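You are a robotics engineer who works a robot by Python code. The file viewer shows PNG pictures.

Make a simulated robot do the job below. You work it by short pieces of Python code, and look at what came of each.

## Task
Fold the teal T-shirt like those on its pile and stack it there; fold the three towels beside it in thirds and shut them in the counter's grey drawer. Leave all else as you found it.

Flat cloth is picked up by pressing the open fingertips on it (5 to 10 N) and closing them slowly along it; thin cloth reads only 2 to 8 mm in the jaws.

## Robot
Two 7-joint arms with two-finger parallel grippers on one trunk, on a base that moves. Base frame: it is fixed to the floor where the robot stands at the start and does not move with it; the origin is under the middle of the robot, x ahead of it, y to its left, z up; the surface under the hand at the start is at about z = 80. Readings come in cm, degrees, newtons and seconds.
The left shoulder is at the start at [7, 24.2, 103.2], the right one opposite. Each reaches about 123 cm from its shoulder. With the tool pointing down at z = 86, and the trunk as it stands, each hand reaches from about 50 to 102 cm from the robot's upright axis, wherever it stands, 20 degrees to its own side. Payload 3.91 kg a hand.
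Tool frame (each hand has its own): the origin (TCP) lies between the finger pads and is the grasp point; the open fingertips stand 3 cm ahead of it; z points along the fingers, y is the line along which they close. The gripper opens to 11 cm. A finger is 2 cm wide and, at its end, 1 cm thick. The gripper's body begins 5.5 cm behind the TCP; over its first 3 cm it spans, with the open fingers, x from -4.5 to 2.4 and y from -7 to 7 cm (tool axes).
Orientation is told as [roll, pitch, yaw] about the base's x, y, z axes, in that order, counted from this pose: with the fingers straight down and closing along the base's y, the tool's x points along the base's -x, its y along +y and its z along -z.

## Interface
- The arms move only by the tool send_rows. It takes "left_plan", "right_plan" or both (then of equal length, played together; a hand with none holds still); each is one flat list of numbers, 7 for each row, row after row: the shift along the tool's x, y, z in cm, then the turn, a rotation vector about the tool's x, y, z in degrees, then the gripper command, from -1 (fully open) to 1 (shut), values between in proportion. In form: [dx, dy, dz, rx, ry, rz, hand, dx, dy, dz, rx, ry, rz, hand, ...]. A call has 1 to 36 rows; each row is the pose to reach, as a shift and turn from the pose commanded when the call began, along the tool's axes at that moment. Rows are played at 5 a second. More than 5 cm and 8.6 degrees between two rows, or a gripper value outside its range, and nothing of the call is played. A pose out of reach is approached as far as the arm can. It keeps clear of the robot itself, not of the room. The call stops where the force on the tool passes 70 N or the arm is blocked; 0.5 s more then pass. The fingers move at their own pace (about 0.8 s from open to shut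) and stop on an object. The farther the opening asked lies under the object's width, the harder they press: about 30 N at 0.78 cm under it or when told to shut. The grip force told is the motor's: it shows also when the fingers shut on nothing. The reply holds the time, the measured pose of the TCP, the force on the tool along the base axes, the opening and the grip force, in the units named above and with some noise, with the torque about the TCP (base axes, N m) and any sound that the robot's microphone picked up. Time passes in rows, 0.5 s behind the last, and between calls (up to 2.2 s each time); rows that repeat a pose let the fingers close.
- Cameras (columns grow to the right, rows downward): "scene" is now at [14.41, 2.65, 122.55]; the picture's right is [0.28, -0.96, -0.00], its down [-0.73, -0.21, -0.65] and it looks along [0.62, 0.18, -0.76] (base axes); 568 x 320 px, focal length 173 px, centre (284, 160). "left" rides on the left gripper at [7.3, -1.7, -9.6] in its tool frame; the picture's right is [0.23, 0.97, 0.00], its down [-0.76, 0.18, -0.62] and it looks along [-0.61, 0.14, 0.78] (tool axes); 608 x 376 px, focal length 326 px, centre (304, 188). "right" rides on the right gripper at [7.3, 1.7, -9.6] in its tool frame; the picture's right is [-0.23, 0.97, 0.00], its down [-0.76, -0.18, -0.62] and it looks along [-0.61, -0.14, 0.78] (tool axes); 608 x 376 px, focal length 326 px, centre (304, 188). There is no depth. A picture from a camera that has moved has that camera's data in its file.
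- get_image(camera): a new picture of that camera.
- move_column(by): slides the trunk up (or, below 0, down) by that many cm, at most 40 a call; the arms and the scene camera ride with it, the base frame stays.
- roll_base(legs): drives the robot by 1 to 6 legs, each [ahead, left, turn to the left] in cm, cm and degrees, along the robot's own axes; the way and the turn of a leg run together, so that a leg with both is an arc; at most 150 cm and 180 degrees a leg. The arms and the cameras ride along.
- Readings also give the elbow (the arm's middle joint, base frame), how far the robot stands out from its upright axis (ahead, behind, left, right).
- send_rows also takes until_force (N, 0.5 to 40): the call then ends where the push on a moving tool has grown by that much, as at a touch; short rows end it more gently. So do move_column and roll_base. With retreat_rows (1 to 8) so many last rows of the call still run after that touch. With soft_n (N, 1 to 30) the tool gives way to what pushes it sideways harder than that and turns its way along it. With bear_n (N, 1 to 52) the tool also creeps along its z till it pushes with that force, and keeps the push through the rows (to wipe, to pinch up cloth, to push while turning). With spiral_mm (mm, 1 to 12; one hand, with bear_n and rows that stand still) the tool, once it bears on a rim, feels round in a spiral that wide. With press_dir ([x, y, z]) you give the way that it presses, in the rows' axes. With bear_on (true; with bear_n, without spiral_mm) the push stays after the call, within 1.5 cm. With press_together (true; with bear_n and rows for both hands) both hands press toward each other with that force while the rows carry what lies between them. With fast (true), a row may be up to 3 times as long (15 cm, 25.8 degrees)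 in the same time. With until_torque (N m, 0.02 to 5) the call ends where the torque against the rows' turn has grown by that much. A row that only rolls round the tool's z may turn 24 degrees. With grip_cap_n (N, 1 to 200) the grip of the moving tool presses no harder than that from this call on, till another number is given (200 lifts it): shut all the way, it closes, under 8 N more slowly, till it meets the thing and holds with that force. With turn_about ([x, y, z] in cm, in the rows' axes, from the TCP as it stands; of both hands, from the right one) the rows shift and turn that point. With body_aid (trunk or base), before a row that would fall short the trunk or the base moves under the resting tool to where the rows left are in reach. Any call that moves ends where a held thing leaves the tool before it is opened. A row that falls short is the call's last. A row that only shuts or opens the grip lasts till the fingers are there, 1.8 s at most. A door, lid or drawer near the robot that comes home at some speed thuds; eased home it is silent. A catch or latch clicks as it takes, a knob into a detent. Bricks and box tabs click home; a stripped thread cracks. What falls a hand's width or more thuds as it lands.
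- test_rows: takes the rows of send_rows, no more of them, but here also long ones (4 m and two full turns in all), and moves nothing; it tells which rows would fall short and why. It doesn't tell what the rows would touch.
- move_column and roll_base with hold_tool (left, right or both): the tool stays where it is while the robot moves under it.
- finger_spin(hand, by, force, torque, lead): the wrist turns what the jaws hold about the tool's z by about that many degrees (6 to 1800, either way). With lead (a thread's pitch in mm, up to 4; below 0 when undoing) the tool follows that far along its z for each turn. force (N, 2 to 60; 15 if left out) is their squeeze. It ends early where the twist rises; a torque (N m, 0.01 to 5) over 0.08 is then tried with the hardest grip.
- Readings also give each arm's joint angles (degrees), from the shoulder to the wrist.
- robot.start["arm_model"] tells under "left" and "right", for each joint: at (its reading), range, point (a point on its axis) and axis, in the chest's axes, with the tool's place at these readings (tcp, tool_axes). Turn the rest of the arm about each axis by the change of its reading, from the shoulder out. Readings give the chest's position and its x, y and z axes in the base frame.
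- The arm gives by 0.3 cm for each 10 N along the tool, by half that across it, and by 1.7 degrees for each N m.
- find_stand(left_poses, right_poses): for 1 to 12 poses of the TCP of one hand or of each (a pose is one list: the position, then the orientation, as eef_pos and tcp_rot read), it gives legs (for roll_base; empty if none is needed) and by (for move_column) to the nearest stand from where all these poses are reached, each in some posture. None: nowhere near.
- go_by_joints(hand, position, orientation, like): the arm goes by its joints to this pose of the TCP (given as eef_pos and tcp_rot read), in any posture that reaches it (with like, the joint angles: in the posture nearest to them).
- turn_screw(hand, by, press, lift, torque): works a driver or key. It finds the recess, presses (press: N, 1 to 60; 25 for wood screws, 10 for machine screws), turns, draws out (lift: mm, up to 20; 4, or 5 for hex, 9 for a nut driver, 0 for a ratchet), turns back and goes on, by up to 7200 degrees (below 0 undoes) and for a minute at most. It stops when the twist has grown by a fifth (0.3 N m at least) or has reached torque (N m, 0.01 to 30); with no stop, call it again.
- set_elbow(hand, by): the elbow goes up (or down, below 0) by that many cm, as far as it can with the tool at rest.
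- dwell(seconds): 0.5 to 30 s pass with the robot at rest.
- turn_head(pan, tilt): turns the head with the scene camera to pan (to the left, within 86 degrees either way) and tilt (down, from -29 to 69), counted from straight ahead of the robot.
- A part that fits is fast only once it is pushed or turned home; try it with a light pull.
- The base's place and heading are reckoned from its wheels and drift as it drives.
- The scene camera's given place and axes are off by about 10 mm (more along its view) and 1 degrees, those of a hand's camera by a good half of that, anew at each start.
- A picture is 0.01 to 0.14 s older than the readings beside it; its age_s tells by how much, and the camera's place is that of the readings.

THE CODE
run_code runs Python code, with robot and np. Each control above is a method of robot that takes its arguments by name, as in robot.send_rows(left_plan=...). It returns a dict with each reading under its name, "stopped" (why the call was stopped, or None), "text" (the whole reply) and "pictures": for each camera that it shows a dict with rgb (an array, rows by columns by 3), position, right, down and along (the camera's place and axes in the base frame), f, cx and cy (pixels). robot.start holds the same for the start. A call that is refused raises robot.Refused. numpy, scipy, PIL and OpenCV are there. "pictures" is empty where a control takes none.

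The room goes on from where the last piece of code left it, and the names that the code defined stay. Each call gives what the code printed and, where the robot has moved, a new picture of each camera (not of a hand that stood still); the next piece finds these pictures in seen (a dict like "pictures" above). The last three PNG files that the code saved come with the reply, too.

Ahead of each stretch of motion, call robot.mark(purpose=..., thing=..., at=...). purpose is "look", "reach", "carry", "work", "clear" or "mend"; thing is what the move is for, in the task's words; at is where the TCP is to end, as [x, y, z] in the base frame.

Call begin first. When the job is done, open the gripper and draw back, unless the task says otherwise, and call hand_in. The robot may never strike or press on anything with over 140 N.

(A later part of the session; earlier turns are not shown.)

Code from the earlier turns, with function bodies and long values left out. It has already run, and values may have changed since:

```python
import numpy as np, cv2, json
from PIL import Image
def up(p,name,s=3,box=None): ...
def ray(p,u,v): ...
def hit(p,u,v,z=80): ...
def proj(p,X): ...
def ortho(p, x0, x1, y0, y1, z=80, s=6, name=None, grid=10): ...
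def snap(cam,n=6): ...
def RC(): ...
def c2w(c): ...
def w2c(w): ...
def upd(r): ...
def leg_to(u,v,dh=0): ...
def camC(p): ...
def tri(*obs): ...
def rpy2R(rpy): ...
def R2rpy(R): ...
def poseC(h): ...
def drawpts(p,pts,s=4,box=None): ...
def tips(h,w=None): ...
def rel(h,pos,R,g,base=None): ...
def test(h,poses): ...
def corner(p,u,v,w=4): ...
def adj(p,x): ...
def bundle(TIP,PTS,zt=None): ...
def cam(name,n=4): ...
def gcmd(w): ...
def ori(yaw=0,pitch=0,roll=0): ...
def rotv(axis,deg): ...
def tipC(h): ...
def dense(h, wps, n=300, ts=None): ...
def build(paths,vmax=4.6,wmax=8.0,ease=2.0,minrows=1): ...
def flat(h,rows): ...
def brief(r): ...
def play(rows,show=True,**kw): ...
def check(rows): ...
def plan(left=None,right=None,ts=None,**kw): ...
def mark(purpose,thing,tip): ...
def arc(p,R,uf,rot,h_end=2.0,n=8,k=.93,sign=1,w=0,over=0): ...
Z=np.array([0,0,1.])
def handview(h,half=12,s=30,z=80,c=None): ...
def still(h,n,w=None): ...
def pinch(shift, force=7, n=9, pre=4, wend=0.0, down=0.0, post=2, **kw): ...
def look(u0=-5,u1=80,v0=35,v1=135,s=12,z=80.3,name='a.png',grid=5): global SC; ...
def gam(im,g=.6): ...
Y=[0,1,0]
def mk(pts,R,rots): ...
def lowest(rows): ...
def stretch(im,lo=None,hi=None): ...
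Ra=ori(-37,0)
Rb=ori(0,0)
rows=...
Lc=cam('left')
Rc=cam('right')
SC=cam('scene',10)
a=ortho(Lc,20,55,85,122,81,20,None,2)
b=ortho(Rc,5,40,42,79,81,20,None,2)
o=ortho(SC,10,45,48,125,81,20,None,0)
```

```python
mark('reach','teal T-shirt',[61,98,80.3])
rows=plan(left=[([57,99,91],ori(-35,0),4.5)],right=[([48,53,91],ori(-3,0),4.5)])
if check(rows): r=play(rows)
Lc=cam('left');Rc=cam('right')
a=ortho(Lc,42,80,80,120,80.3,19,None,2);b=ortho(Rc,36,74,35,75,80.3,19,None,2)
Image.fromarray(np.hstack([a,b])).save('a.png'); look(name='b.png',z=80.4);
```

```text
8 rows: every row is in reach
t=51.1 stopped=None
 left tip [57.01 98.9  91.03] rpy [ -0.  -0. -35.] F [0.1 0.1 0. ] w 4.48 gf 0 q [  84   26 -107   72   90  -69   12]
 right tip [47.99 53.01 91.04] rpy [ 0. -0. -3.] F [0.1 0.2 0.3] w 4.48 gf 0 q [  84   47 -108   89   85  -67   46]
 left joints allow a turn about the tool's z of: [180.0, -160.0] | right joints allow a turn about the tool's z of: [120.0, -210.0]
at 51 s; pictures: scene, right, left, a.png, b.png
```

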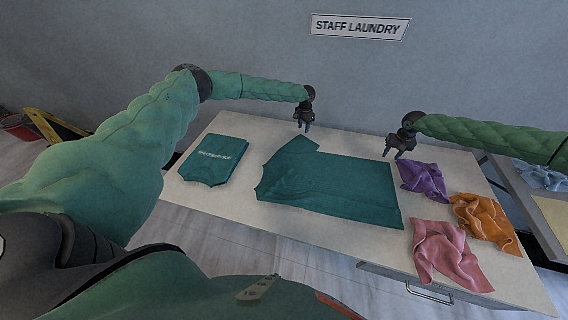

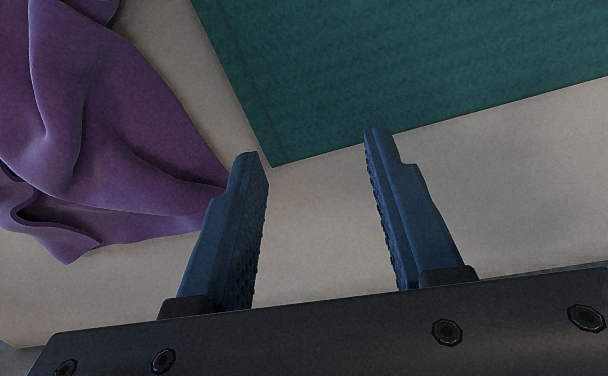

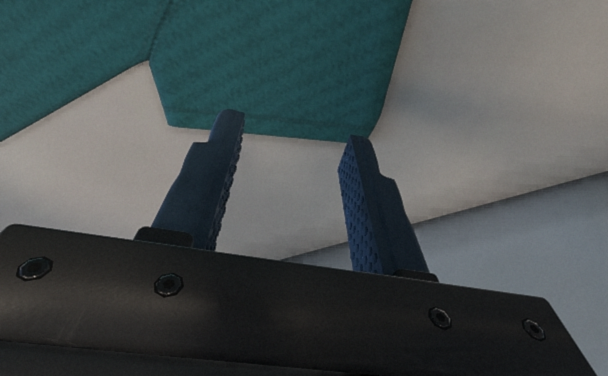

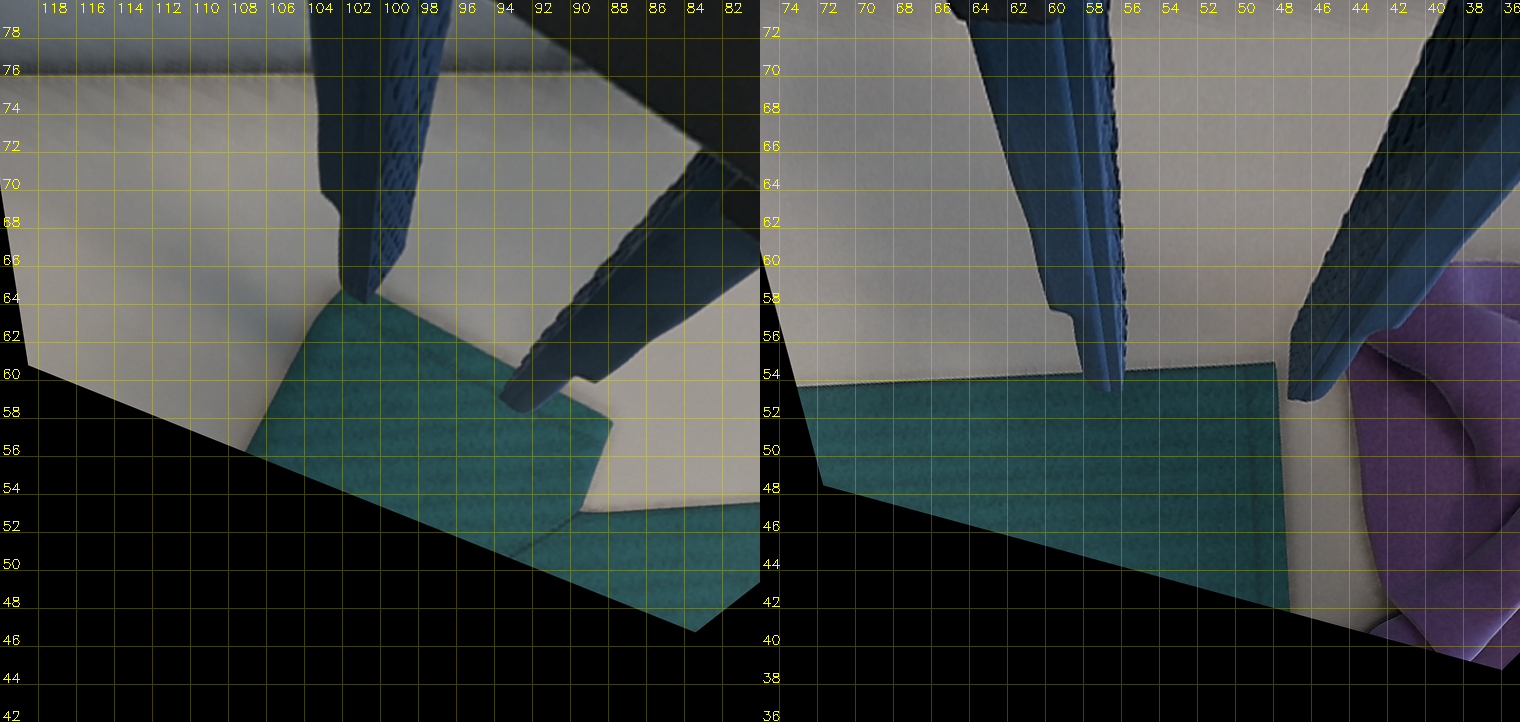

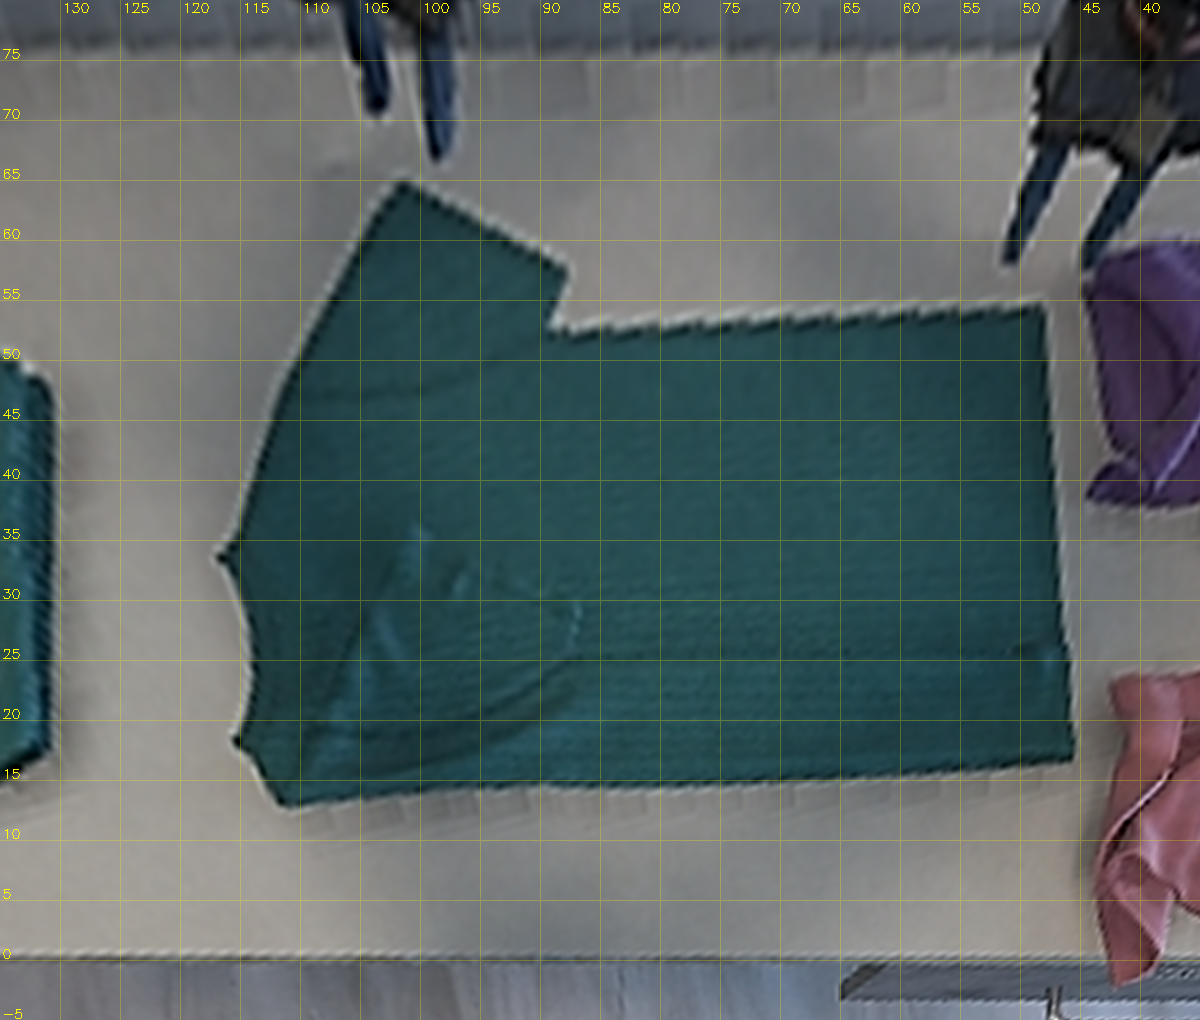

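```python
gl=np.array([61.9,98.6,80.3]); RL=ori(-28.8,14); gr=np.array([53.2,52.0,80.3]); RR=ori(3,15)
rows=plan(left=[(gl+3*Z,RL,4.2),(gl+.9*Z,RL,4.2)],right=[(gr+3*Z,RR,4.2),(gr+.9*Z,RR,4.2)],ts=[2,3])
if check(rows):
    r=play(rows)
    Image.fromarray(np.hstack([handview('left',z=80.3),handview('right',z=80.3)])).save('a.png')
```

```text
5 rows: every row is in reach
t=52.5 stopped=None
 left tip [61.87 98.76 81.26] rpy [ -0.  14. -29.] F [-0.1 -0.   0.3] w 4.18 gf 0 q [  75   10 -106   37   95  -80    0]
 right tip [53.17 52.02 81.27] rpy [-0. 15.  3.] F [0.  0.  0.1] w 4.18 gf 0 q [  76   34 -106   61   98  -77   24]
 left joints allow a turn about the tool's z of: [160.0, -170.0] | right joints allow a turn about the tool's z of: [150.0, -190.0]
Traceback (most recent call last):
  File "code24", line 6, in <module>
    Image.fromarray(np.hstack([handview('left',z=80.3),handview('right',z=80.3)])).save('a.png')
                    ~~~~~~~~~^^^^^^^^^^^^^^^^^^^^^^^^^^^^^^^^^^^^^^^^^^^^^^^^^^^^
ValueError: all the input array dimensions except for the concatenation axis must match exactly, but along dimension 0, the array at index 0 has size 719 and the array at index 1 has size 720
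at 52 s; pictures: scene, right, left
```

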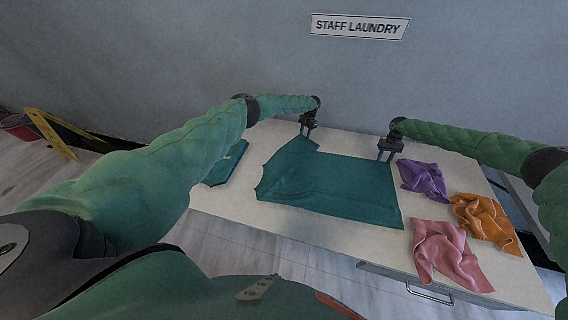

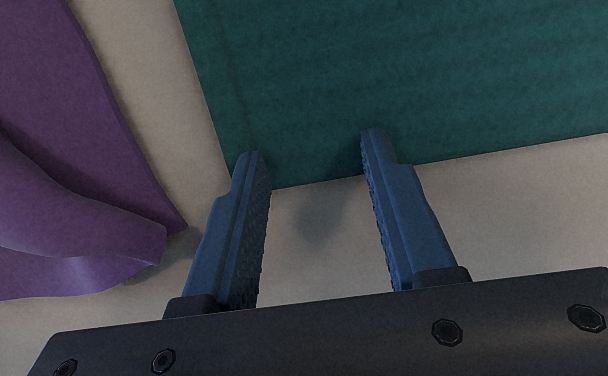

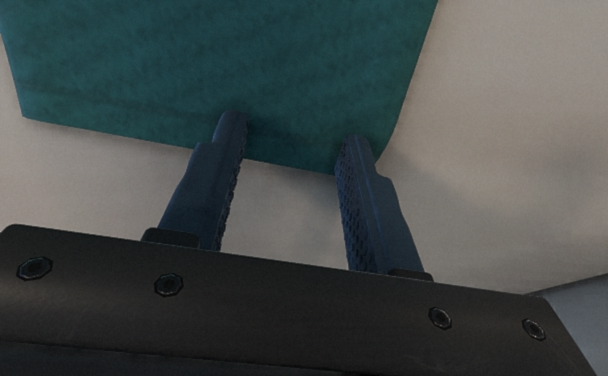

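```python
def handview(h,half=12,s=30,z=80.3,c=None):
    p=cam(h,2); t=np.round(tipC(h)[0] if c is None else c)
    return ortho(p,t[0]-half,t[0]+half,t[1]-half,t[1]+half,z,s,None,2)
r=pinch({'left':-1,'right':1},down=.7,pre=4,n=7,post=3)
```

```text
t=55.5 stopped=None
 left tip [60.97 96.86 80.51] rpy [  0.  14. -29.] F [0.5 1.1 6. ] w 0.36 gf 30 q [  74    9 -105   38   94  -80    2]
 right tip [53.04 54.03 80.47] rpy [ 0. 15.  3.] F [-1.6 -1.1  9.2] w 0.36 gf 30 q [  75   33 -106   61   97  -76   25]
 left joints allow a turn about the tool's z of: [170.0, -170.0] | right joints allow a turn about the tool's z of: [150.0, -190.0]
at 56 s; pictures: scene, right, left
```

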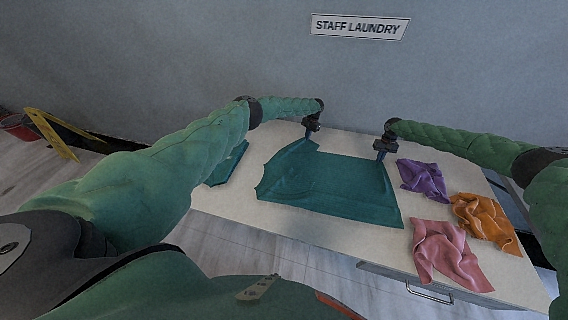

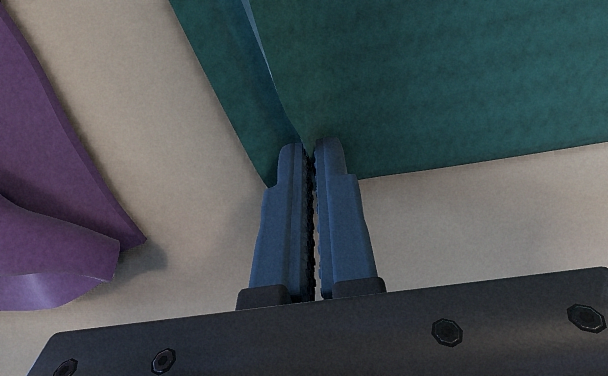

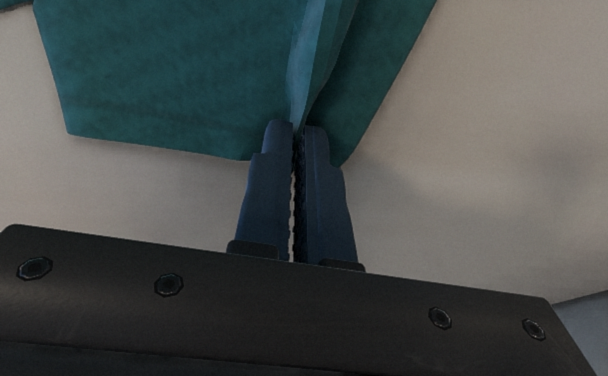

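```python
pl,Rl=tipC('left'); pr,Rr_=tipC('right')
Yp=[-0.052,1,0]
def mk(pts,R,rots,ax=Y): return [(p,rotv(ax,a)@R,0) for p,a in zip(pts,rots)]
rots=[-15,-40,-62,-68]
rows=plan(left=mk([[53,97,89.7],[41.7,97,92.8],[32,97.1,89.3],[26.9,97.2,83.7]],Rl,rots,Yp),
          right=mk([[49.6,53.8,84.5],[44.8,53.6,85.8],[41,53.4,85],[38.6,53.3,83.4]],Rr_,rots,Yp),ts=[1,2,3,3.7],vmax=3.5)
print(lowest(rows))
mark('work','teal T-shirt',[26.9,97.2,83.7])
if check(rows) and min(lowest(rows).values())>81.5:
    r=play(rows)
    look(name='b.png',z=81); up(gam(SC['rgb']),'a.png',6,(220,100,440,260))
```

```text
{'left': np.float64(82.4), 'right': np.float64(83.2)}
15 rows: every row is in reach
t=58.9 stopped=None
 left tip [26.73 97.2  83.42] rpy [ 41. -43. -40.] F [1.  0.6 1.5] w 0.32 gf 31 q [  73   32 -127  120    1  -93   92]
 right tip [38.56 53.34 83.18] rpy [ -0. -53.   4.] F [0.  0.  0.5] w 0.36 gf 30 q [  59   60 -102  112   -6  -49   97]
 left joints allow a turn about the tool's z of: [280.0, -170.0] | right joints allow a turn about the tool's z of: [190.0, -300.0]
at 60 s; pictures: scene, right, left, b.png, a.png
```

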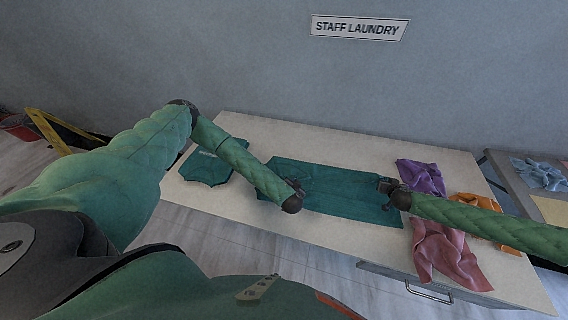

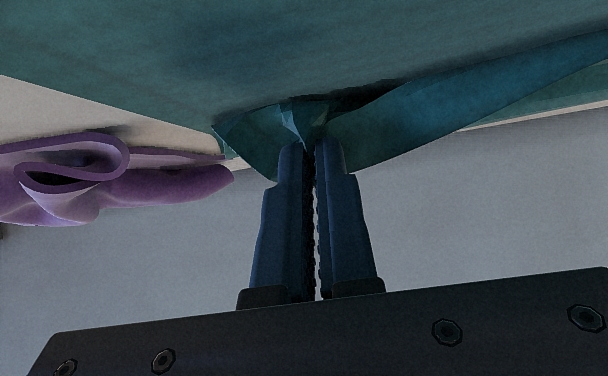

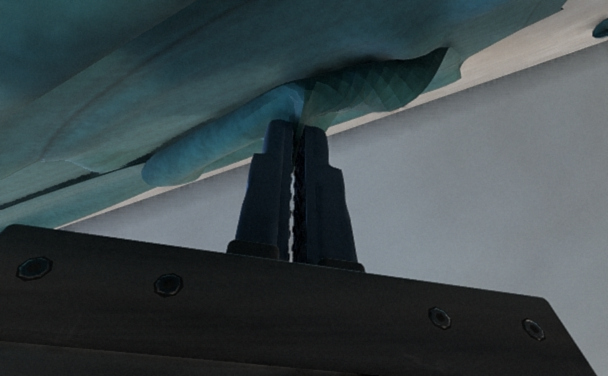

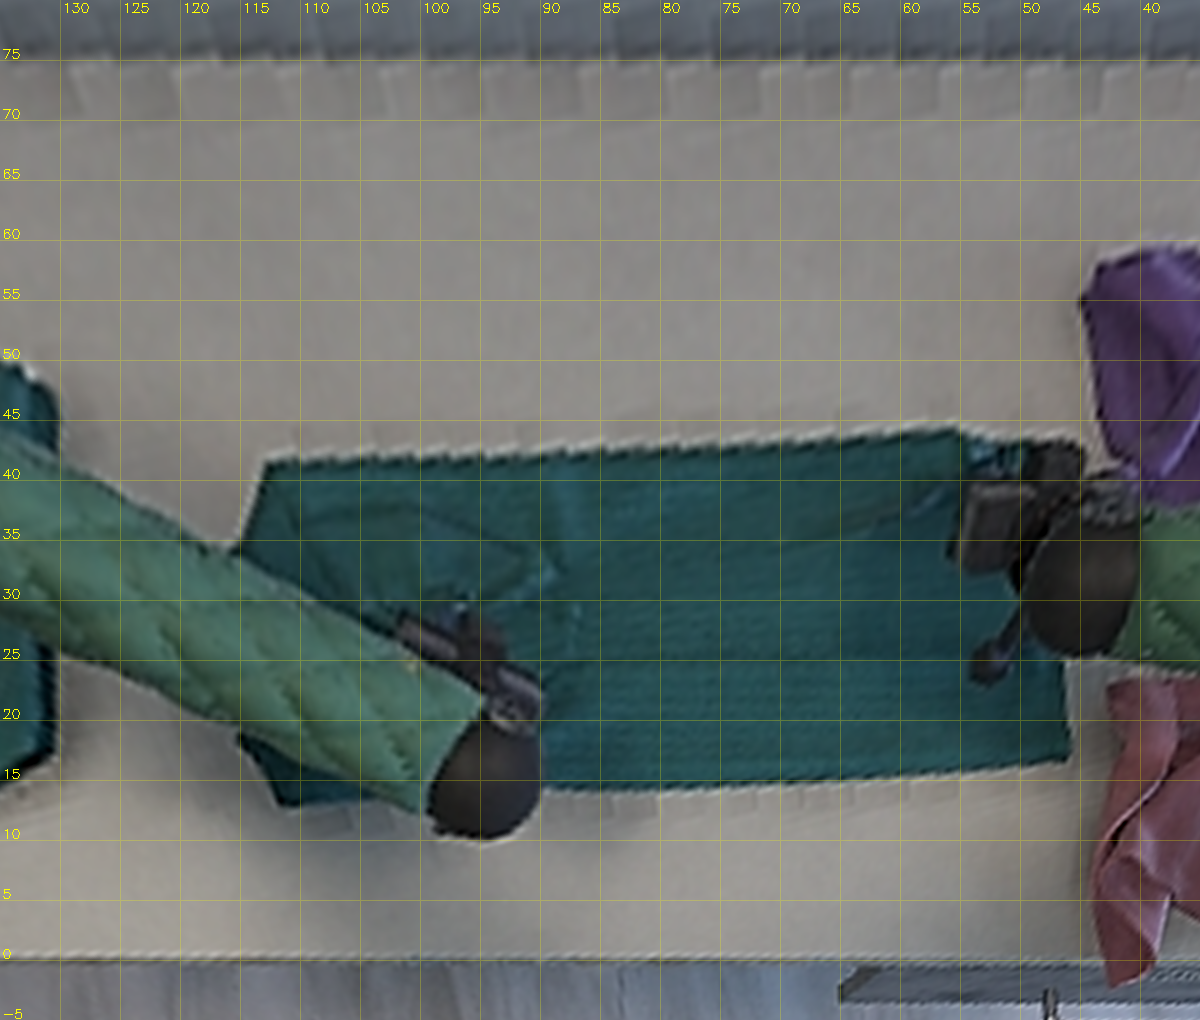

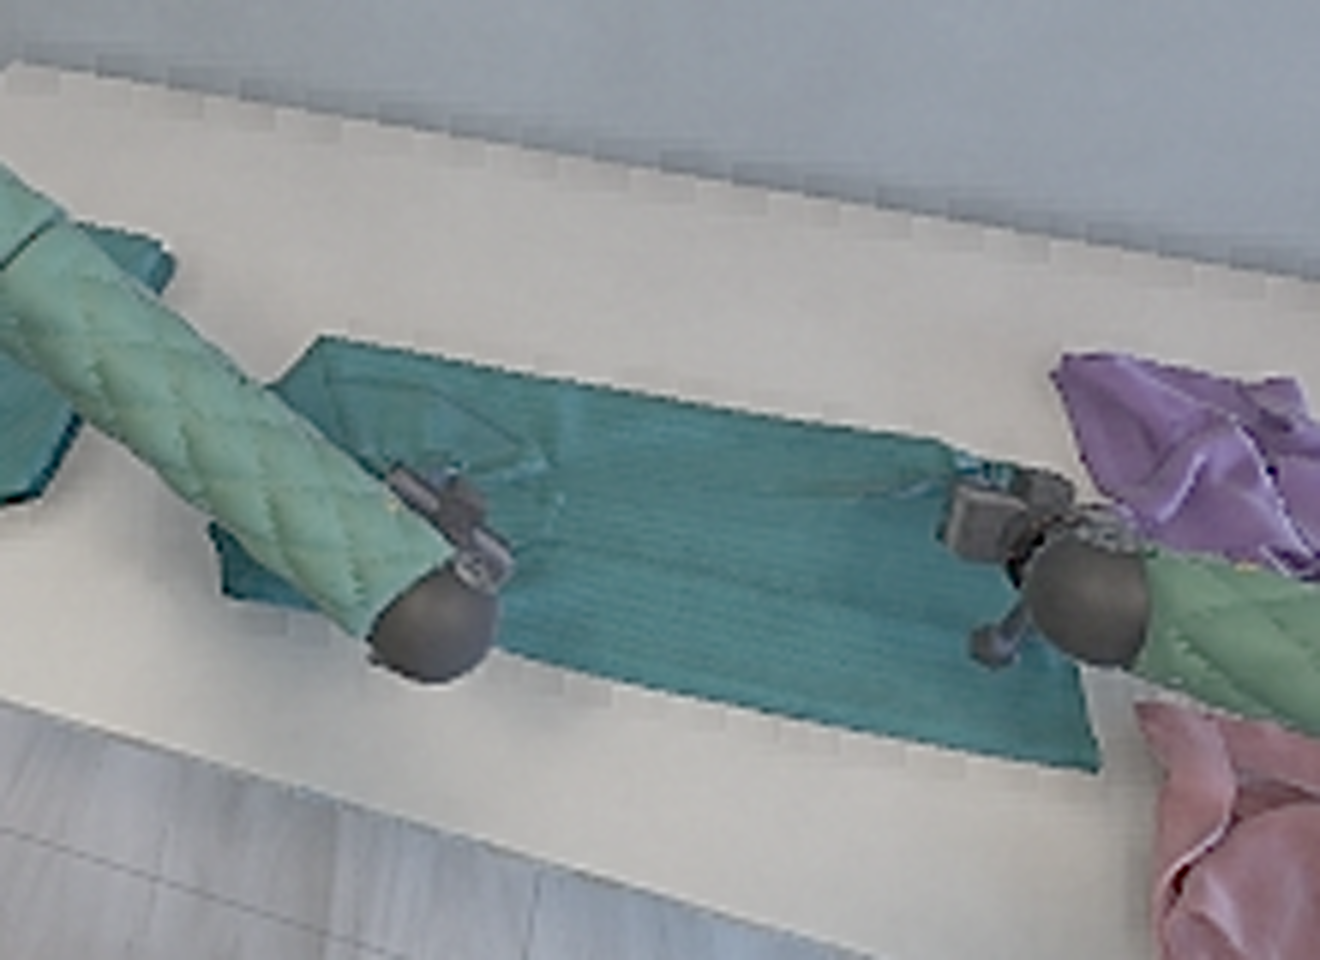

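```python
pl,Rl=tipC('left'); pr,Rr_=tipC('right')
mark('clear','teal T-shirt',[20,104,95])
rows=plan(left=[(pl+[-1.0,0.6,0],Rl,0),(pl+[-2,1.5,0],Rl,4),(pl+[-8,2.5,0.6],rotv(Y,8)@Rl,4.5),([19,102,94],ori(-20,-5),4.5)],
          right=[(pr+[-0.8,-0.3,0],Rr_,0),(pr+[-1.8,-1.5,0],Rr_,4),(pr+[-8,-2.5,0.3],rotv(Y,8)@Rr_,4.5),([31,55,94],ori(0,-5),4.5)],ts=[1,2,3,6],ease=4)
print(lowest(rows))
if check(rows): r=play(rows)
Lc=cam('left');Rc=cam('right')
a=ortho(Lc,10,48,83,122,81,19,None,2);b=ortho(Rc,18,56,38,77,81,19,None,2)
Image.fromarray(gam(np.hstack([a,b]))).save('a.png'); look(name='b.png',z=81);
```

```text
{'left': np.float64(82.2), 'right': np.float64(82.9)}
12 rows: every row is in reach
t=63.2 stopped=None
 left tip [ 19.   102.    93.91] rpy [  0.  -5. -20.] F [0.3 0.1 0.3] w 4.50 gf 0 q [  85   50 -115  130   63  -69   67]
 right tip [30.98 55.06 94.  ] rpy [ 0. -5. -0.] F [0.1 0.1 0.1] w 4.48 gf 0 q [  82   60 -106  117   70  -69   62]
 left joints allow a turn about the tool's z of: [250.0, -110.0] | right joints allow a turn about the tool's z of: [110.0, -240.0]
at 63 s; pictures: scene, right, left, a.png, b.png
```

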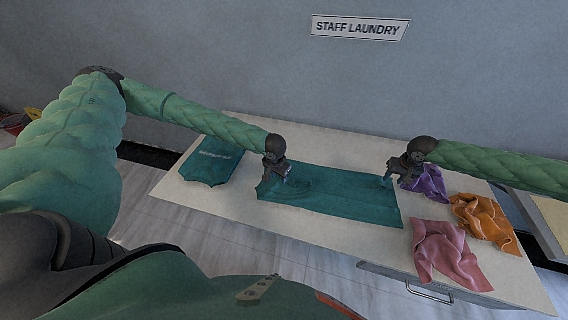

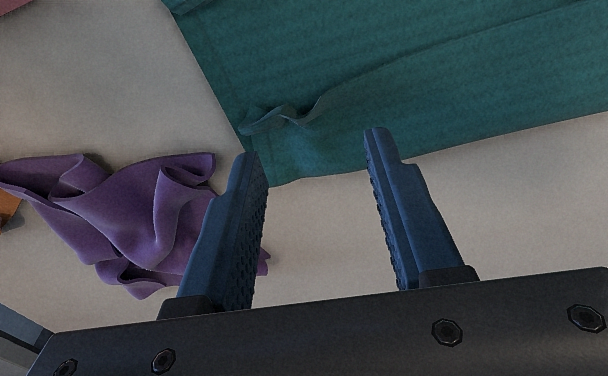

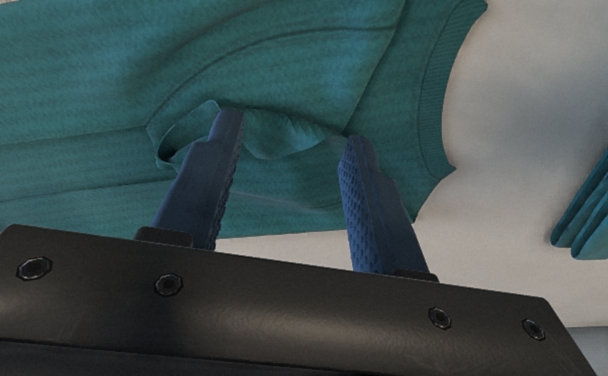

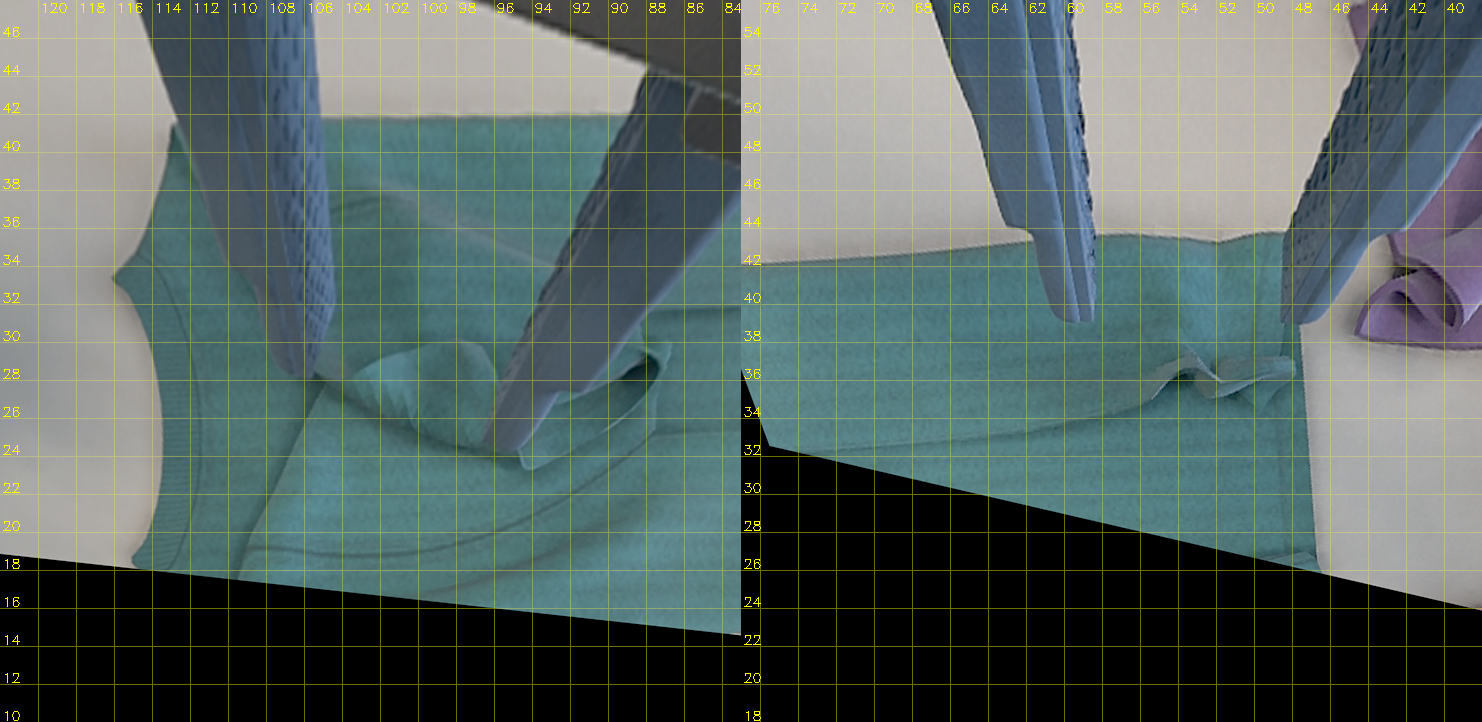

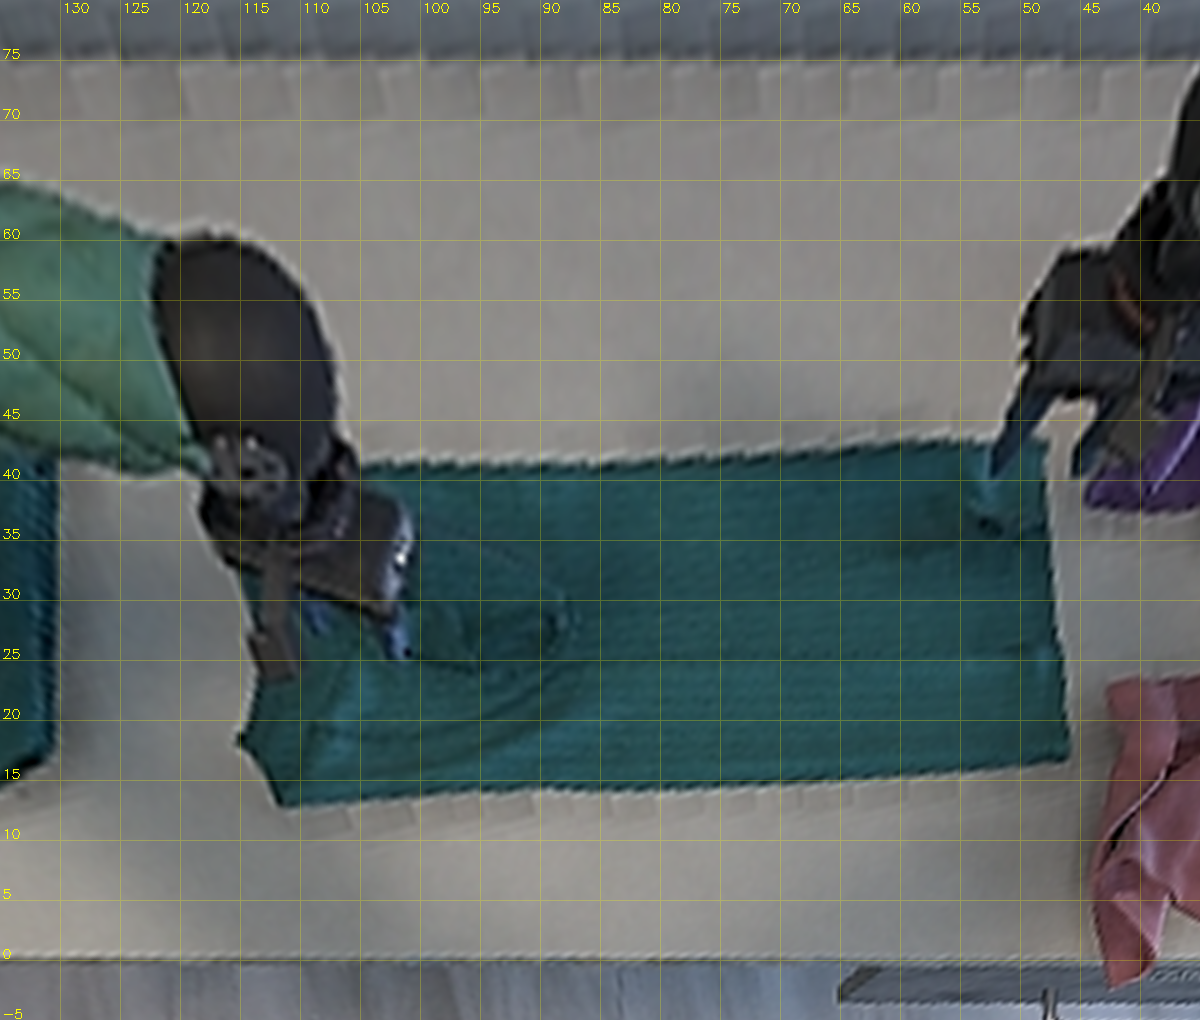

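```python
up(gam(cam('left',6)['rgb']),'a.png',4,(120,60,460,260)); up(gam(cam('right',6)['rgb']),'b.png',6,(200,60,400,200))
```

```text
at 63 s; pictures: a.png, b.png
```

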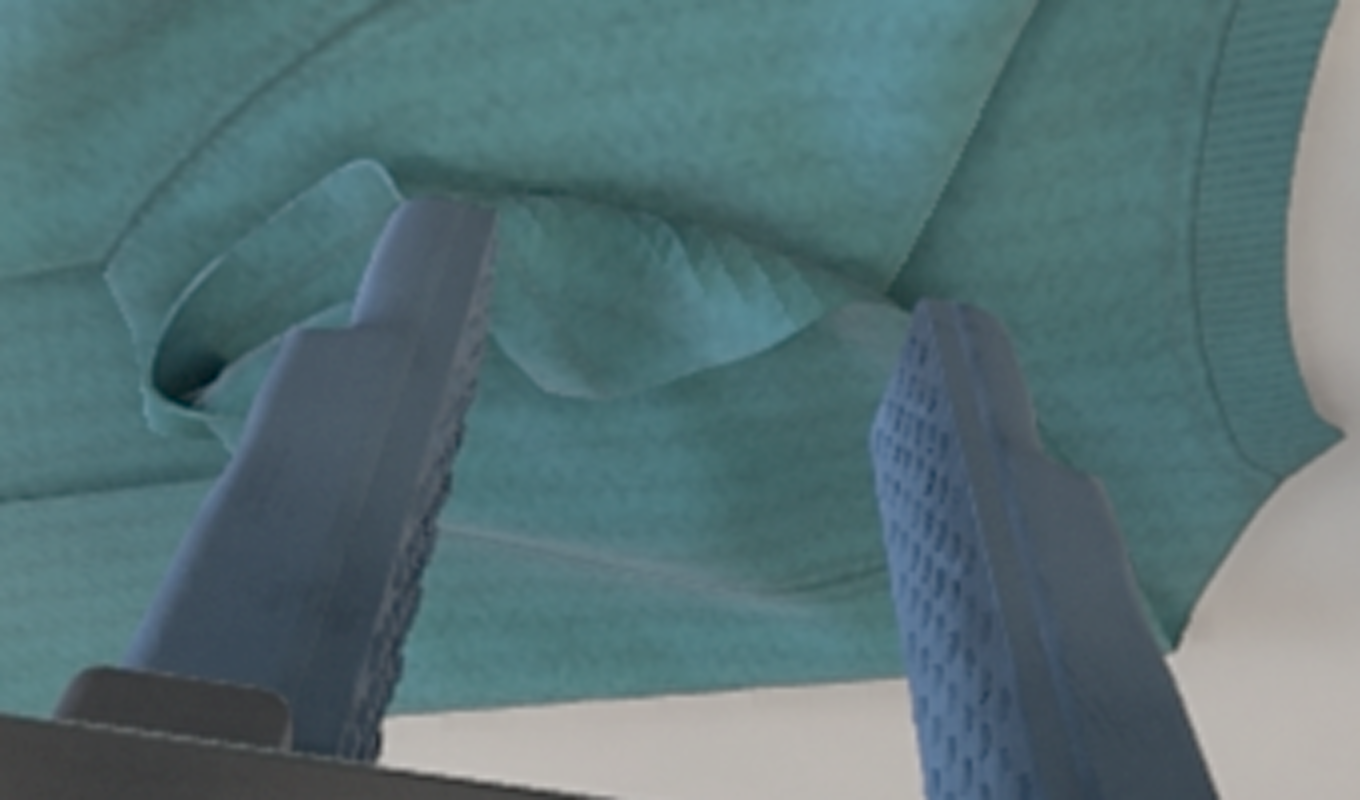

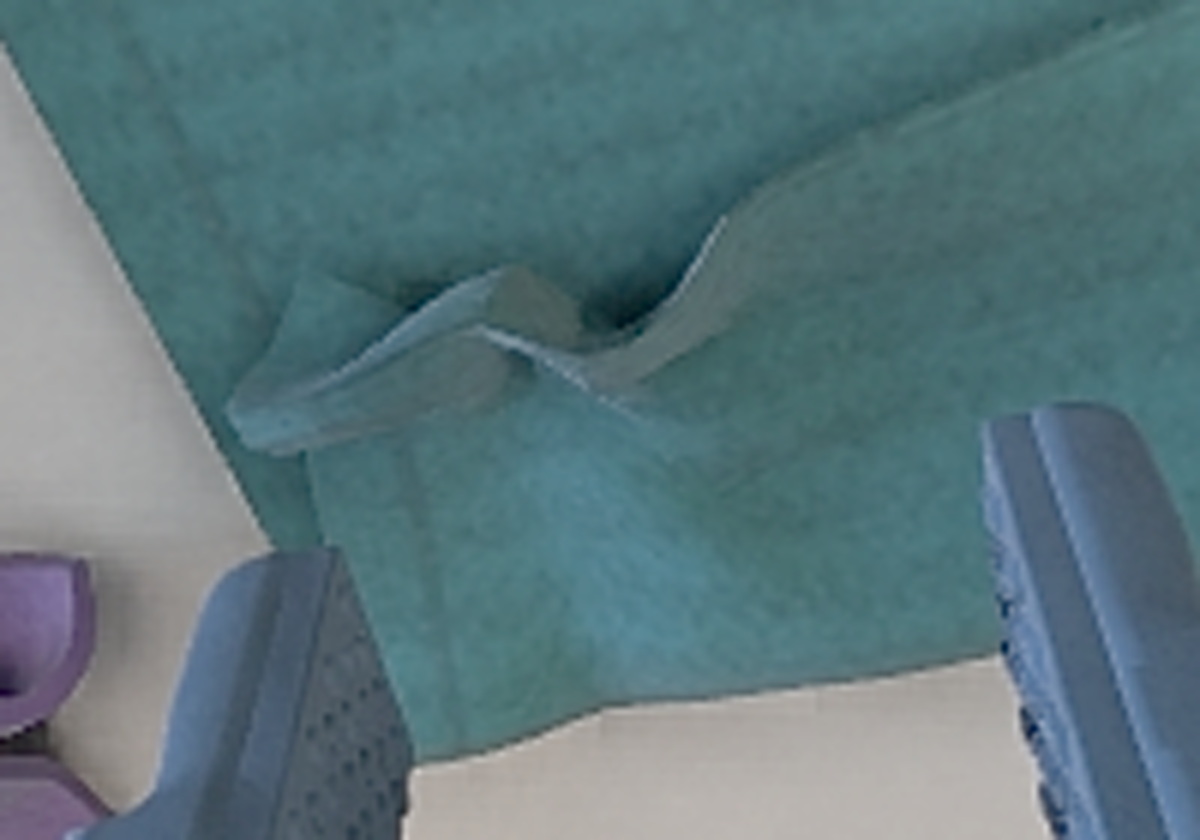

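```python
mark('work','teal T-shirt',[18.5,98,81.9])
Ra=ori(-10,0); Rb=ori(3,0)
rows=plan(left=[([33.5,96,85],Ra,3.5),([32.5,96,81.9],Ra,3.5),([20,97.7,81.8],Ra,3.5),([17,98.5,84.5],Ra,3.5),([14,103,93],Ra,3.5)],
          right=[([40,51.7,85],Rb,1.4),([39.3,51.6,81.5],Rb,1.4),([31,50.5,81.2],Rb,1.4),([28.5,50.5,84.5],Rb,1.4),([28,56,93],Rb,3)],ts=[3,4,8,9,11],vmax=3)
if check(rows): r=play(rows)
Lc=cam('left');Rc=cam('right')
a=ortho(Lc,6,44,83,122,81,19,None,2);b=ortho(Rc,18,56,38,77,81,19,None,2)
Image.fromarray(gam(np.hstack([a,b]))).save('a.png'); look(name='b.png',z=81);
```

```text
19 rows: every row is in reach
t=68.1 stopped=None
 left tip [ 14.04 102.96  93.02] rpy [ -0.   0. -10.] F [-0.2 -0.1  0.2] w 3.50 gf 0 q [  83   51 -115  133   65  -72   77]
 right tip [28.02 55.99 92.87] rpy [0. 0. 3.] F [ 0.3 -0.   0.2] w 2.88 gf 0 q [  81   60 -106  118   74  -71   59]
 left joints allow a turn about the tool's z of: [260.0, -100.0] | right joints allow a turn about the tool's z of: [110.0, -230.0]
at 68 s; pictures: scene, right, left, a.png, b.png
```

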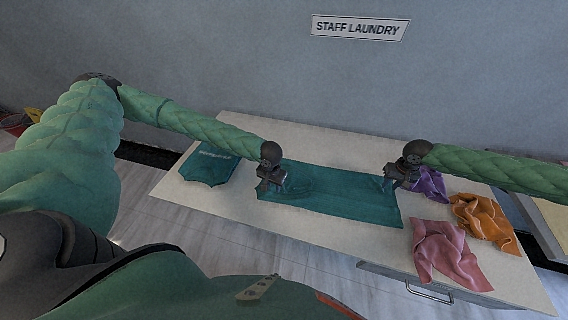

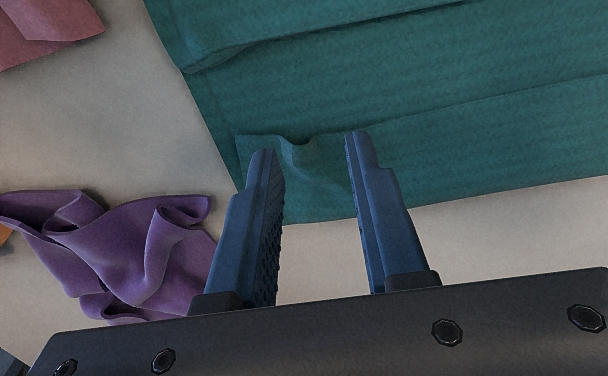

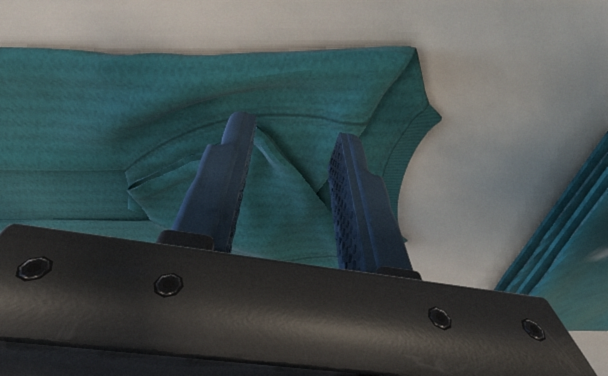

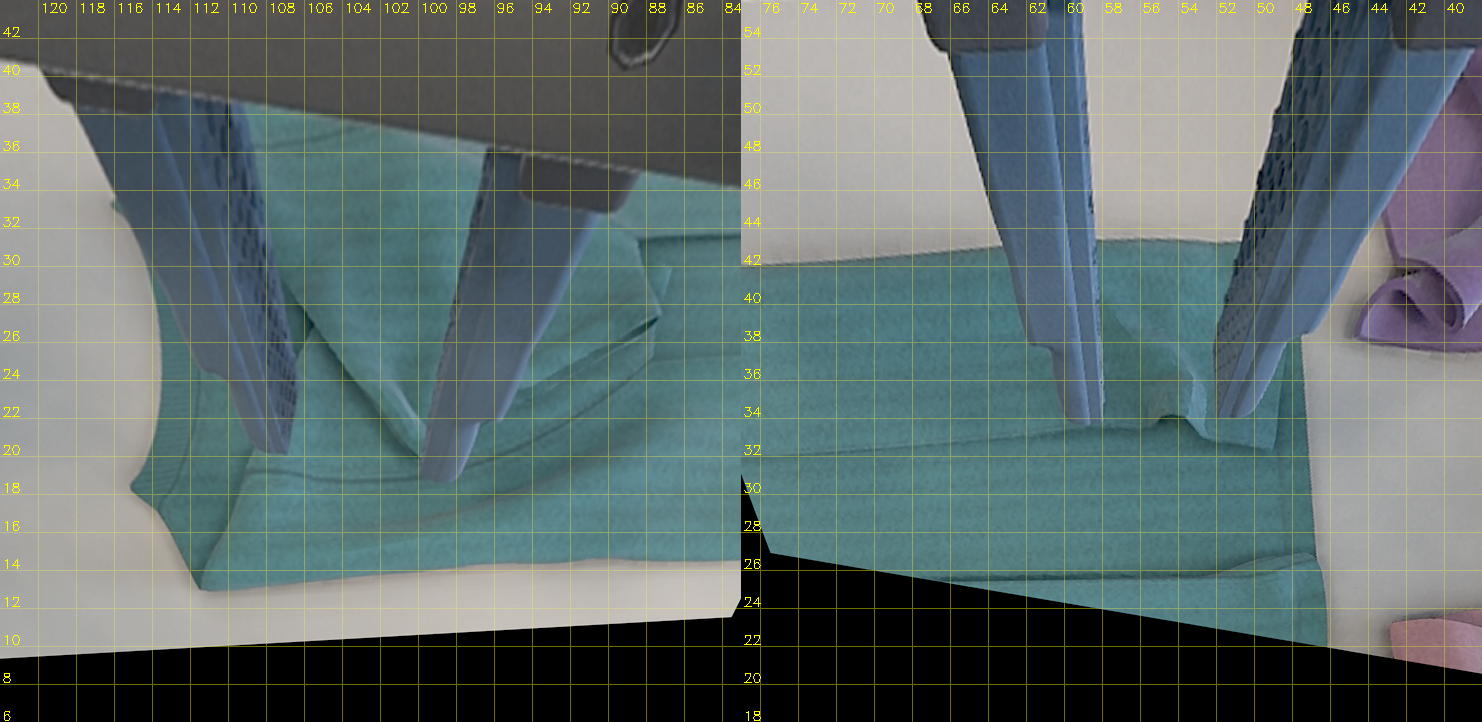

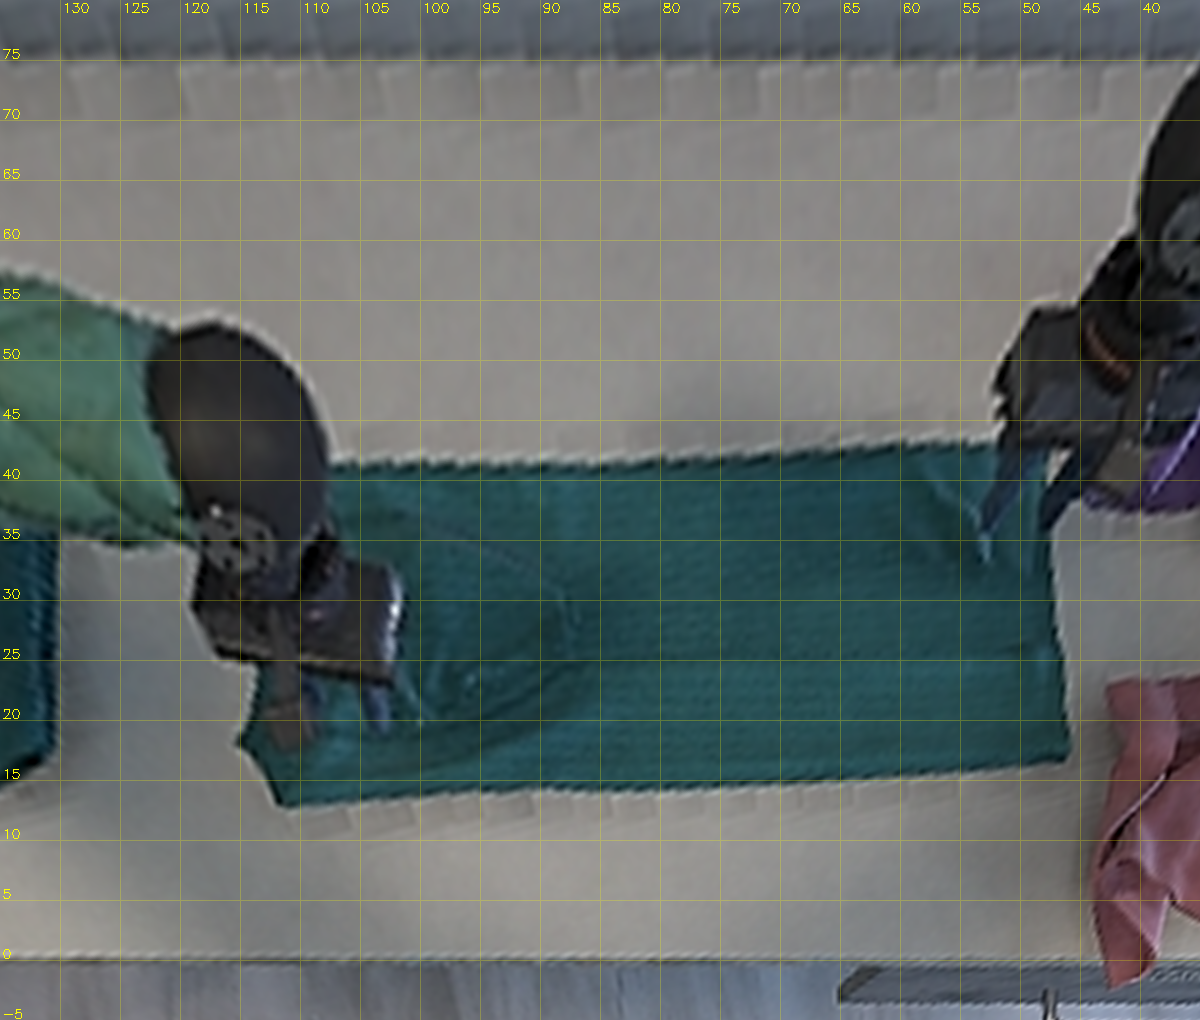

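```python
gl=np.array([20.2,50.6,80.7]); gr=np.array([39.7,51.8,80.7]); RL=ori(3); RR=ori(3)
e=np.array([-0.045,0.999,0]); Ux=[0.999,0.045,0]
def halfarc(p,R,top,w=0):
    pts=[(8,12),(19,21.5),(31,23),(42,15.5),(50,8),(53.5,4.2)]
    rots=np.array([.1,.25,.5,.75,.95,1])*top
    return [(np.r_[(p+e*s)[:2],80+z],rotv(Ux,a)@R,w) for (s,z),a in zip(pts,rots)]
for top in(-60,-50,-40):
    check({'left':[(gl+8*Z,RL,3.6),(gl,RL,3.6)]+halfarc(gl+e*1.8,RL,top),'right':[(gr+8*Z,RR,3.6),(gr,RR,3.6)]+halfarc(gr+e*1.8,RR,top)})
```

```text
8 rows: right hand would fall short: row 8 (row 8: the arm would meet the robot's body; short by 2.7 cm and 2.0 degrees; no clear posture reaches the last pose from here; it does with the base 7.1 cm ahead and 7.1 to the left; it does with the tool turned by [9.0, -7.0, 9.0] degrees about the base axes; with body_aid the robot looks for a place from which the rows are in reach)
8 rows: every row is in reach
8 rows: every row is in reach
at 68 s; pictures: scene
```

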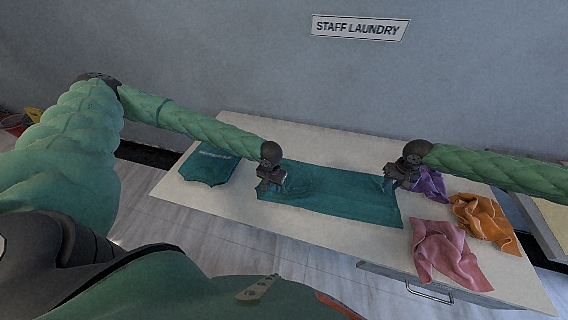

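```python
mark('reach','teal T-shirt',gl)
rows=plan(left=[([19,58,91],RL,3.6),(gl+4*Z,RL,3.6),(gl+1.5*Z,RL,3.6)],right=[([40,54,91],RR,3.6),(gr+4*Z,RR,3.6),(gr+1.5*Z,RR,3.6)],ts=[8,10,11])
if check(rows):
    r=play(rows)
    Image.fromarray(gam(np.hstack([handview('left',z=80.8),handview('right',z=80.8)]))).save('a.png')
```

```text
15 rows: every row is in reach
t=72.3 stopped=None
 left tip [20.36 50.71 82.08] rpy [0. 0. 3.] F [ 0.1 -0.1  0. ] w 3.50 gf 0 q [  70   -8 -106   83   71  -75   99]
 right tip [39.78 51.89 82.28] rpy [-0.  0.  3.] F [-0.1  0.1  0.2] w 3.48 gf 0 q [  76   51 -107   95   77  -64   46]
 left joints allow a turn about the tool's z of: [270.0, -100.0] | right joints allow a turn about the tool's z of: [130.0, -210.0]
at 72 s; pictures: scene, right, left, a.png
```

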